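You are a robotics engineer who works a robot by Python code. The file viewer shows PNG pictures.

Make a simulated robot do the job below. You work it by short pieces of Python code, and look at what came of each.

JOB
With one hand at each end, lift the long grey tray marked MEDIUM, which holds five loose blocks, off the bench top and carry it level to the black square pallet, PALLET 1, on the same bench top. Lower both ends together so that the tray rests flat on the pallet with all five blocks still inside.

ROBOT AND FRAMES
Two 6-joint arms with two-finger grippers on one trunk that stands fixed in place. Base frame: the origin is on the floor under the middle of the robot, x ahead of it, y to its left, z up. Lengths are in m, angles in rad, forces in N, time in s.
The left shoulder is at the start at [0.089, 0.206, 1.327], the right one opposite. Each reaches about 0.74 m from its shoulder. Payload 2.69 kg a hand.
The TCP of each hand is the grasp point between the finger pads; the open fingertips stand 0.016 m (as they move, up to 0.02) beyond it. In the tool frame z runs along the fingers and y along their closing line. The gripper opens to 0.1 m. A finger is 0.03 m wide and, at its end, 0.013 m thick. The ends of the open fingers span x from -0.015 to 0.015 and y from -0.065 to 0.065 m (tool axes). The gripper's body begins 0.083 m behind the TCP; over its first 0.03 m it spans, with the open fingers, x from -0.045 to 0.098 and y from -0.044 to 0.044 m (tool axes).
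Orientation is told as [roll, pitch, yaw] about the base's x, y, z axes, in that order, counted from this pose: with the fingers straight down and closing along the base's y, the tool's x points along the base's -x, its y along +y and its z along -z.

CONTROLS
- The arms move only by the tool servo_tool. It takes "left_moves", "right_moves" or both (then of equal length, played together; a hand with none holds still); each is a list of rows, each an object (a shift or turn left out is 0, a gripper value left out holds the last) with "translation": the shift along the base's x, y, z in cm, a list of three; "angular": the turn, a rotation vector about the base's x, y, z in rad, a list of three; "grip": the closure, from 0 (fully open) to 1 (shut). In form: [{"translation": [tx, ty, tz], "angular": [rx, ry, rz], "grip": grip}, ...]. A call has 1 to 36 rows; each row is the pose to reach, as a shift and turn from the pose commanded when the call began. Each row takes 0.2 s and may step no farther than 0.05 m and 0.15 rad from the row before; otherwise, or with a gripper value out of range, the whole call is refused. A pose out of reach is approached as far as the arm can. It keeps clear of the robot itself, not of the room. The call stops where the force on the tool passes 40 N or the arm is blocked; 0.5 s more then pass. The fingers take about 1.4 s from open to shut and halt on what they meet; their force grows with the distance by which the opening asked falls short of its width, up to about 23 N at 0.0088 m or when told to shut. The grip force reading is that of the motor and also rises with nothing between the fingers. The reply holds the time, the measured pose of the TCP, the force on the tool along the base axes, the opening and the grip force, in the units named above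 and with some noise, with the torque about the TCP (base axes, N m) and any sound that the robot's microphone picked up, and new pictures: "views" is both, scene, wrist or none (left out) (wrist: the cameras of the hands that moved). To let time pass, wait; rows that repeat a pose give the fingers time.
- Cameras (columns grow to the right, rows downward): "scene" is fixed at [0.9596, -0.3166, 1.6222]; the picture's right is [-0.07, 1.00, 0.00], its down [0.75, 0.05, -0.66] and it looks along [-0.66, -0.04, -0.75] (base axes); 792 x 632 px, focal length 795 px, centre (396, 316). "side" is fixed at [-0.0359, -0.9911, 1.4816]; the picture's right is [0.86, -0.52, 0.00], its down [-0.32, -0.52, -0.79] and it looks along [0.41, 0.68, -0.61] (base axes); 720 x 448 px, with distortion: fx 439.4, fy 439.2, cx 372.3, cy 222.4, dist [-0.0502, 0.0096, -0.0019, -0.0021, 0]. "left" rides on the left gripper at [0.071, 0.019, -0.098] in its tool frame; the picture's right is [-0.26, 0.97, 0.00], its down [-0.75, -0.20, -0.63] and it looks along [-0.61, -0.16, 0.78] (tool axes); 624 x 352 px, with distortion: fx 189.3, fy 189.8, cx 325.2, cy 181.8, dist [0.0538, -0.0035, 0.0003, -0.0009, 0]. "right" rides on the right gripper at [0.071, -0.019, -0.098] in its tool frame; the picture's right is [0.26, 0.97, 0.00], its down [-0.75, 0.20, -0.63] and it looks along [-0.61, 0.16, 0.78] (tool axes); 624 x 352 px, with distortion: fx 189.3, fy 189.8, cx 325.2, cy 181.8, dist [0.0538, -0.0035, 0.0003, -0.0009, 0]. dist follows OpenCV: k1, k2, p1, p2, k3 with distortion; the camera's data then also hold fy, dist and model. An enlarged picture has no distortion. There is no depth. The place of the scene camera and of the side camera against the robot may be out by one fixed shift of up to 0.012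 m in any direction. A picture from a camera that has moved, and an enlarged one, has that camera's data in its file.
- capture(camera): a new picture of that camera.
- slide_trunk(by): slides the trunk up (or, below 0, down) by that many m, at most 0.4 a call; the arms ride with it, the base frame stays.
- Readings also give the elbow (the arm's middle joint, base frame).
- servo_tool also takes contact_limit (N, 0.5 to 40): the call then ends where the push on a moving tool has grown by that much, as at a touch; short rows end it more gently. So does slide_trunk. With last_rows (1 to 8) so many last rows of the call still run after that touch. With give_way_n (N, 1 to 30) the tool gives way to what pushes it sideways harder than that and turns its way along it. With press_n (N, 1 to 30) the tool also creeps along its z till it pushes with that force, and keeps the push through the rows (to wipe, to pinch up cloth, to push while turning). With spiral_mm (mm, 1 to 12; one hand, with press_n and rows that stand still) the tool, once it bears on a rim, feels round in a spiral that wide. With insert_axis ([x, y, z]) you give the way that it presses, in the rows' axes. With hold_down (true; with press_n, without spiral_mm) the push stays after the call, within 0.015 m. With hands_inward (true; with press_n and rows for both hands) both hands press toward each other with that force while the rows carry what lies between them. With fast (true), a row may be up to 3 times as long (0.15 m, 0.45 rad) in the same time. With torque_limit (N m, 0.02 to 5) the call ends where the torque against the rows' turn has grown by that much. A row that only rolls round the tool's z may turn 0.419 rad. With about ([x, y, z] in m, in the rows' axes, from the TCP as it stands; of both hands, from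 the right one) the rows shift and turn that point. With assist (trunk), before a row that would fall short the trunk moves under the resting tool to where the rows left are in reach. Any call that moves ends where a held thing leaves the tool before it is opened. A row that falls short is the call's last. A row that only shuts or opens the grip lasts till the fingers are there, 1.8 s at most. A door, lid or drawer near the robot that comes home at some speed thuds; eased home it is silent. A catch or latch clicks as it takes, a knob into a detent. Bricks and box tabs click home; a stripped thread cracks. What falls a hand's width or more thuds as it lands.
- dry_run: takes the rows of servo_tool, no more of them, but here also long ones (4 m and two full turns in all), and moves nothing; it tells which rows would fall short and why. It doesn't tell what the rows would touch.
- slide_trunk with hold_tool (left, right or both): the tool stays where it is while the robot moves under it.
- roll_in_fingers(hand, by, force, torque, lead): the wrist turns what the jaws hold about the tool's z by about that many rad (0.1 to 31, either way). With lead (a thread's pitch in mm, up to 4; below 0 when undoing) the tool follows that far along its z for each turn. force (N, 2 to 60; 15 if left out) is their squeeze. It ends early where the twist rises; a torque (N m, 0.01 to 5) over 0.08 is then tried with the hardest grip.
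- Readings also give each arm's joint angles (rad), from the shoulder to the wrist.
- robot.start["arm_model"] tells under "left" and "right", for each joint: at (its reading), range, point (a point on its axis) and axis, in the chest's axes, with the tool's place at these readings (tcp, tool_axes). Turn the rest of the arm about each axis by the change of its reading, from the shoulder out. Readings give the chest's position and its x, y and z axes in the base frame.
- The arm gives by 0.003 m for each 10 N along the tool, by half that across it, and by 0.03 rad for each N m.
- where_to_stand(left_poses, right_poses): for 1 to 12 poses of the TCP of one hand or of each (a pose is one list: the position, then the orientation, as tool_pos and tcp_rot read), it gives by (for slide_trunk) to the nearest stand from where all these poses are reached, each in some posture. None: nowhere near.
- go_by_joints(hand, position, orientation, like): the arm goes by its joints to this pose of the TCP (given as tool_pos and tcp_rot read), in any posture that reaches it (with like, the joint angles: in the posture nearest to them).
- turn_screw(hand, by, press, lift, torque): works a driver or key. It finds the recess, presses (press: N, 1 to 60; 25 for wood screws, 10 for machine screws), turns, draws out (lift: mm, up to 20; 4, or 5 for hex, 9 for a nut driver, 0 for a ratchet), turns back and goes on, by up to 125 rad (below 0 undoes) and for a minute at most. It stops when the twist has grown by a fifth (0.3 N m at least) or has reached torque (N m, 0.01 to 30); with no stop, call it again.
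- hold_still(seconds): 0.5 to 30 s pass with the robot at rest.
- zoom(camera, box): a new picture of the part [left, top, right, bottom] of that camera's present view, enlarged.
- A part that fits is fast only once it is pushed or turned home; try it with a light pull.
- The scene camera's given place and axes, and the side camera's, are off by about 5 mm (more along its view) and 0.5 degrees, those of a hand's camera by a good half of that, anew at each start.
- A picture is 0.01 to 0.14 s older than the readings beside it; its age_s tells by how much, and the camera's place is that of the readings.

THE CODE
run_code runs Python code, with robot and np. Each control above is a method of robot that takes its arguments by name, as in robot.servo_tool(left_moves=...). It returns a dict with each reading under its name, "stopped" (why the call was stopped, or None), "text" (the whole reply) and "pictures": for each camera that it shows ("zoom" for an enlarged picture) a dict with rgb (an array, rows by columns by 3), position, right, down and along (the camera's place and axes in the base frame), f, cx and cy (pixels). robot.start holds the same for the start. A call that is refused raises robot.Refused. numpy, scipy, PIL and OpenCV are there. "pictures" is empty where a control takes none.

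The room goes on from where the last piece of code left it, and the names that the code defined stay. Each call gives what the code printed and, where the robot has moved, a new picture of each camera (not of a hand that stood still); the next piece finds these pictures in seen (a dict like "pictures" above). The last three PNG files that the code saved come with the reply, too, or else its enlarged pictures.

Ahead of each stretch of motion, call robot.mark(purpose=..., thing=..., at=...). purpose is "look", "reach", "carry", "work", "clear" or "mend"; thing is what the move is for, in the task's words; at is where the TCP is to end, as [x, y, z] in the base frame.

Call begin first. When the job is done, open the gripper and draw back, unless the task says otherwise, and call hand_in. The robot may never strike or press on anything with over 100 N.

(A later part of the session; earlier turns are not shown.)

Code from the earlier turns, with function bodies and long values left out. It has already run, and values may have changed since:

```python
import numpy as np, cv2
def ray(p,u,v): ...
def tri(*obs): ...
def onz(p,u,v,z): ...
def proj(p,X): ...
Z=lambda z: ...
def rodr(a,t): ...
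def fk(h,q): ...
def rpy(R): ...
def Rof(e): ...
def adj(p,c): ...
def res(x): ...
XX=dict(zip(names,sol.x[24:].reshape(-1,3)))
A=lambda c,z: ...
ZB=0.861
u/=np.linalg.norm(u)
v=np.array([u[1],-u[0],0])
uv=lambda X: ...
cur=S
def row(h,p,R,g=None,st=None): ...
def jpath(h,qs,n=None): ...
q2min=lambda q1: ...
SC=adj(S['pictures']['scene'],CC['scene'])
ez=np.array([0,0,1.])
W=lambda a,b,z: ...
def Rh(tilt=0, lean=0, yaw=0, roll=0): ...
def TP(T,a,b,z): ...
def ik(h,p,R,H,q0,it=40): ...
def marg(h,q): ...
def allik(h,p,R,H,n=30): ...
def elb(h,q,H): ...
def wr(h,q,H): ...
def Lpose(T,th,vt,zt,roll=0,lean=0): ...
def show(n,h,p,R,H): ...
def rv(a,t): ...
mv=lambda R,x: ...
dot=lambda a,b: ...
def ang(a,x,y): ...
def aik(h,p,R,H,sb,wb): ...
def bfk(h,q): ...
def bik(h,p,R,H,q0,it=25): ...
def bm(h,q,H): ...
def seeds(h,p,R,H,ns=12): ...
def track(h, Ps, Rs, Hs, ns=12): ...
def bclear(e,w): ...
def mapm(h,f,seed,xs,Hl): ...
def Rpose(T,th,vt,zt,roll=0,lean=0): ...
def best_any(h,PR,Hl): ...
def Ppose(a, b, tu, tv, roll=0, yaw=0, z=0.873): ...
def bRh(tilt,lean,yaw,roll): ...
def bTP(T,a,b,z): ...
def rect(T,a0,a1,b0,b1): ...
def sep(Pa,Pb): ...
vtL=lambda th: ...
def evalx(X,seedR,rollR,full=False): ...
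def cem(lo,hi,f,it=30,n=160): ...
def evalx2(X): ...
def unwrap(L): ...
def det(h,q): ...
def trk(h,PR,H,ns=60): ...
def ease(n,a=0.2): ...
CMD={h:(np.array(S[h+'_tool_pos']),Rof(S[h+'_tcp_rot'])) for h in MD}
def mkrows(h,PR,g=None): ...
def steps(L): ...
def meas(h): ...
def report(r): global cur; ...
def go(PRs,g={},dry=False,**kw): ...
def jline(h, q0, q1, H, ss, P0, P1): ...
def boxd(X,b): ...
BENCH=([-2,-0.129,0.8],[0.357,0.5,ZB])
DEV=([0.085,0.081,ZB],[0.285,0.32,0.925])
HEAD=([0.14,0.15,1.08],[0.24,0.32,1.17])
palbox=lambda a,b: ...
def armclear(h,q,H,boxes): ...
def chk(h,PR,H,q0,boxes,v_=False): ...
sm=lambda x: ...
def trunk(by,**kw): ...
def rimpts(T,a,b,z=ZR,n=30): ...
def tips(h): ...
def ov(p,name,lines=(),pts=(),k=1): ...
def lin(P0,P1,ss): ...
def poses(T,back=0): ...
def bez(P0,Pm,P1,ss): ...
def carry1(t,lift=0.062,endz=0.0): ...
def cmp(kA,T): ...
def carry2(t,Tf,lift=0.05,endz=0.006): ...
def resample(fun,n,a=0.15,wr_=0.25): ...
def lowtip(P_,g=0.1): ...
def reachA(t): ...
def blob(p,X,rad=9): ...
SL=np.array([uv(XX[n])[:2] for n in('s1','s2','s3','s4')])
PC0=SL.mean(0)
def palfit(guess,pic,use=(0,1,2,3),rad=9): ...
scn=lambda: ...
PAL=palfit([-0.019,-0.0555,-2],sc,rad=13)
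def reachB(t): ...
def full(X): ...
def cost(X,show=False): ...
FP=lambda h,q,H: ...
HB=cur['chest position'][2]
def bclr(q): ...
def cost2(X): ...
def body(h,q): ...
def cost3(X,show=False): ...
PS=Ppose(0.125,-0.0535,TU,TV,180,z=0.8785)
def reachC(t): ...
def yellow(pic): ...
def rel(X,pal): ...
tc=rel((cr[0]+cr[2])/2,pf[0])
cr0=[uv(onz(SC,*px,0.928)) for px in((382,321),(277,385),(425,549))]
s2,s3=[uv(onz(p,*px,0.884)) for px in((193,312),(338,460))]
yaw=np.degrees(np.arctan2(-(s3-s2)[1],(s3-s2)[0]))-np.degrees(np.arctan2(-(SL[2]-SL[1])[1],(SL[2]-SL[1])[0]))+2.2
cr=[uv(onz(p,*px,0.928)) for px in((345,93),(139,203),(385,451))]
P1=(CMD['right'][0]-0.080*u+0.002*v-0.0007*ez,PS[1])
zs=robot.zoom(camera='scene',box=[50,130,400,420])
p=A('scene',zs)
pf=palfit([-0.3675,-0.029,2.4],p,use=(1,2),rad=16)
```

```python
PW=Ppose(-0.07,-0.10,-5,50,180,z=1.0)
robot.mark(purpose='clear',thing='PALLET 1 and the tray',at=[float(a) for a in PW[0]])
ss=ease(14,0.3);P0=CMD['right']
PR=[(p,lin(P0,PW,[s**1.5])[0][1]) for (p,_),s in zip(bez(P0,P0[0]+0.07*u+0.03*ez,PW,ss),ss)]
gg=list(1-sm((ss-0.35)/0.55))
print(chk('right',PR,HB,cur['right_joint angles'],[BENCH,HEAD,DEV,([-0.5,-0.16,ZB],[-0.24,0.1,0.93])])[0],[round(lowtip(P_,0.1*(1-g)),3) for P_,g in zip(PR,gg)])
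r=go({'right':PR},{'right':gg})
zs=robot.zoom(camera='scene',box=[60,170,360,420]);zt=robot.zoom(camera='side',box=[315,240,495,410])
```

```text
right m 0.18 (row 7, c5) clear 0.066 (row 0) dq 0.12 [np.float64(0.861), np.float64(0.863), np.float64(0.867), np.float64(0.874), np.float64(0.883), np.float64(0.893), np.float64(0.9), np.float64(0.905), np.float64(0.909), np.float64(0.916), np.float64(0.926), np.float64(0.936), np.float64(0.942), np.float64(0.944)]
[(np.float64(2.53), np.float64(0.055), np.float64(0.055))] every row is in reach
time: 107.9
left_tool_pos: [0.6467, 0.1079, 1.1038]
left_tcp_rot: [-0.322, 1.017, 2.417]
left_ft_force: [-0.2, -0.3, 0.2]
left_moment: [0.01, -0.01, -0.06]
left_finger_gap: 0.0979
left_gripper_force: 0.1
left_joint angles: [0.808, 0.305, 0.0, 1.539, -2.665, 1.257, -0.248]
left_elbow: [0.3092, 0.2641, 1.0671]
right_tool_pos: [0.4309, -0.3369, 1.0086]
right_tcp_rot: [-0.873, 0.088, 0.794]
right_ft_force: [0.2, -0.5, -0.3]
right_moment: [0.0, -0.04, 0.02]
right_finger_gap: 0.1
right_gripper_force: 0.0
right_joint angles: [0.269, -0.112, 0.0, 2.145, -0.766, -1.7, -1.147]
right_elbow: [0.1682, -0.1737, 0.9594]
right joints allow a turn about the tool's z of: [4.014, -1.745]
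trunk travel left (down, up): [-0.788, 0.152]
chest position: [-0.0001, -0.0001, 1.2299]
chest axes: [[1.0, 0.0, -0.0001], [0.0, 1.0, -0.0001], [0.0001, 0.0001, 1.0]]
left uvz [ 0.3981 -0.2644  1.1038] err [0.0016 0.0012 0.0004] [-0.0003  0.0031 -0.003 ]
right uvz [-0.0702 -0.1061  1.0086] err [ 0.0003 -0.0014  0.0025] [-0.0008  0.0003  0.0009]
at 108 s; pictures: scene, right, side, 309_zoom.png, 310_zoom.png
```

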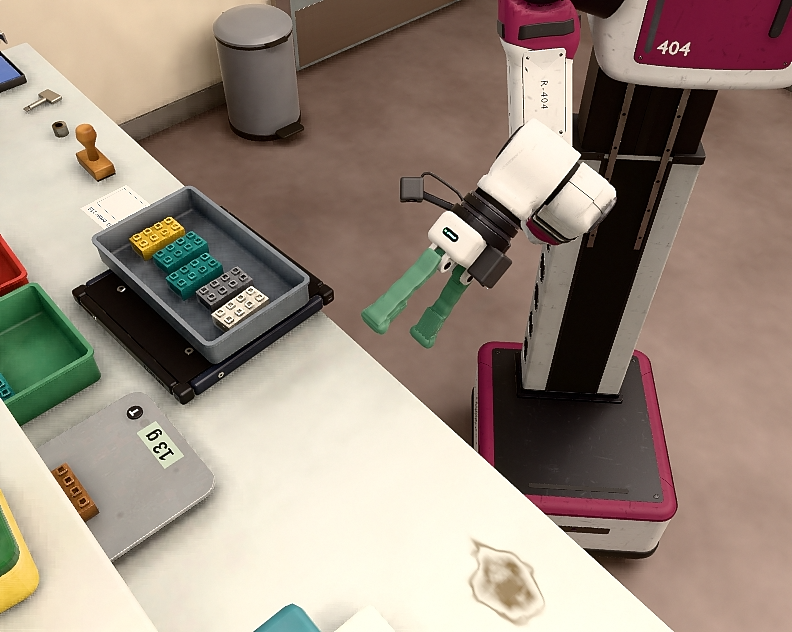

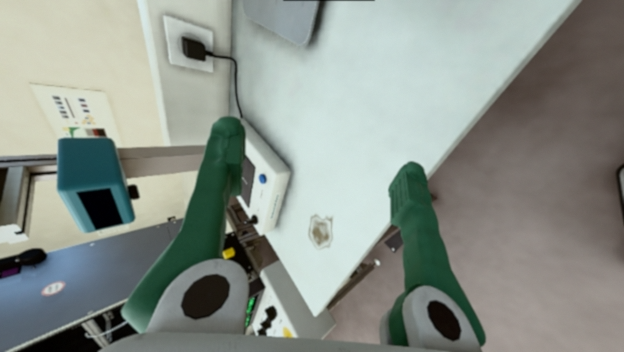

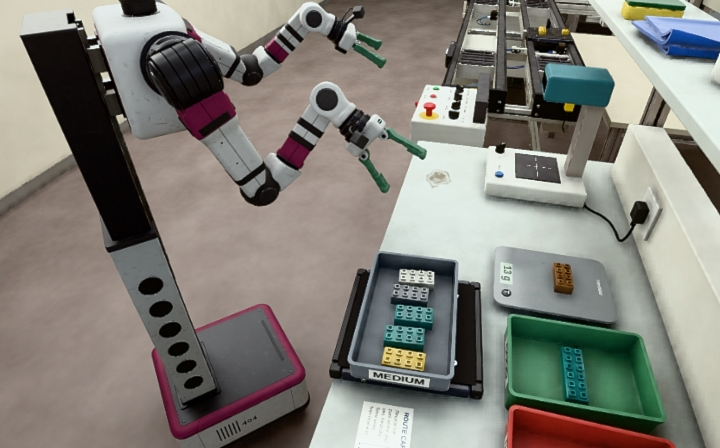

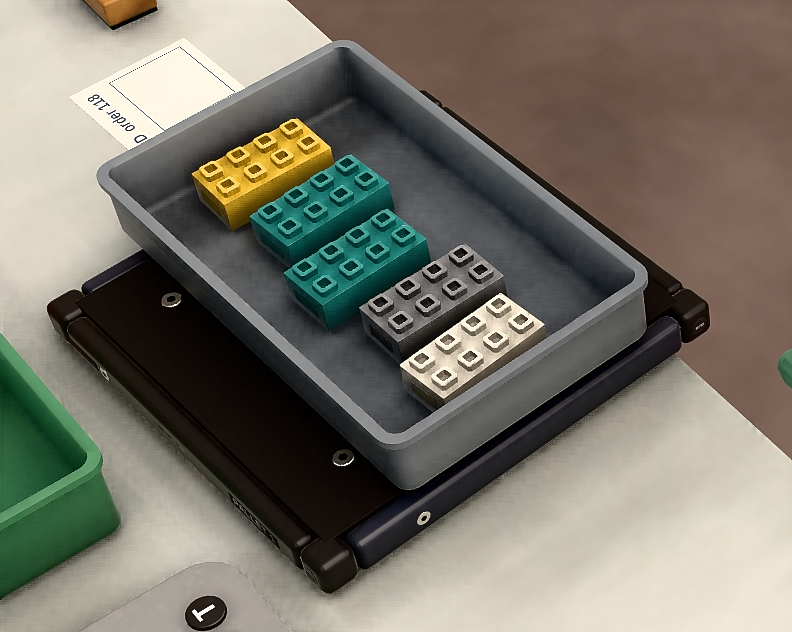

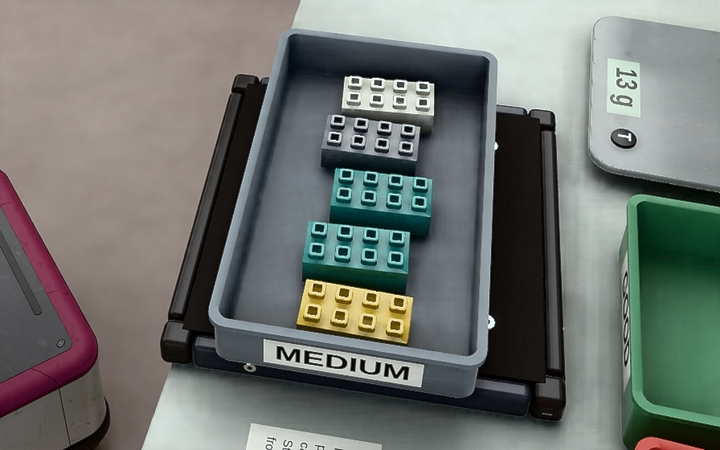

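```python
for n,a,b in [('Rnear',(341,45),(215,316)),('Rfar',(103,173),(481,359)),('Lfar',(393,438),(492,56)),('Lnear',(641,274),(285,33))]:
    X,e=tri((A('scene',zs),*a),(A('side',zt),*b));print(n,uv(X),np.round(e,4))
print('pallet screws moved by',[(uv(onz(A('scene',zs),*px,0.884))[:2]-SL[i]).round(4) for i,px in((1,(171,299)),(2,(343,458)))])
```

```text
Rnear [-0.4997 -0.0988  0.9284] [0.0008 0.0008]
Rfar [-0.4917  0.0469  0.9286] [0.0011 0.0011]
Lfar [-0.247   0.0322  0.9295] [0.0009 0.0009]
Lnear [-0.2564 -0.1152  0.9283] [0.0005 0.0005]
pallet screws moved by [array([0.0016, 0.0055]), array([0.0025, 0.0018])]
at 108 s; pictures: none, as the robot has not moved
```

Request:
hand_in()

```text
Handed in.
```

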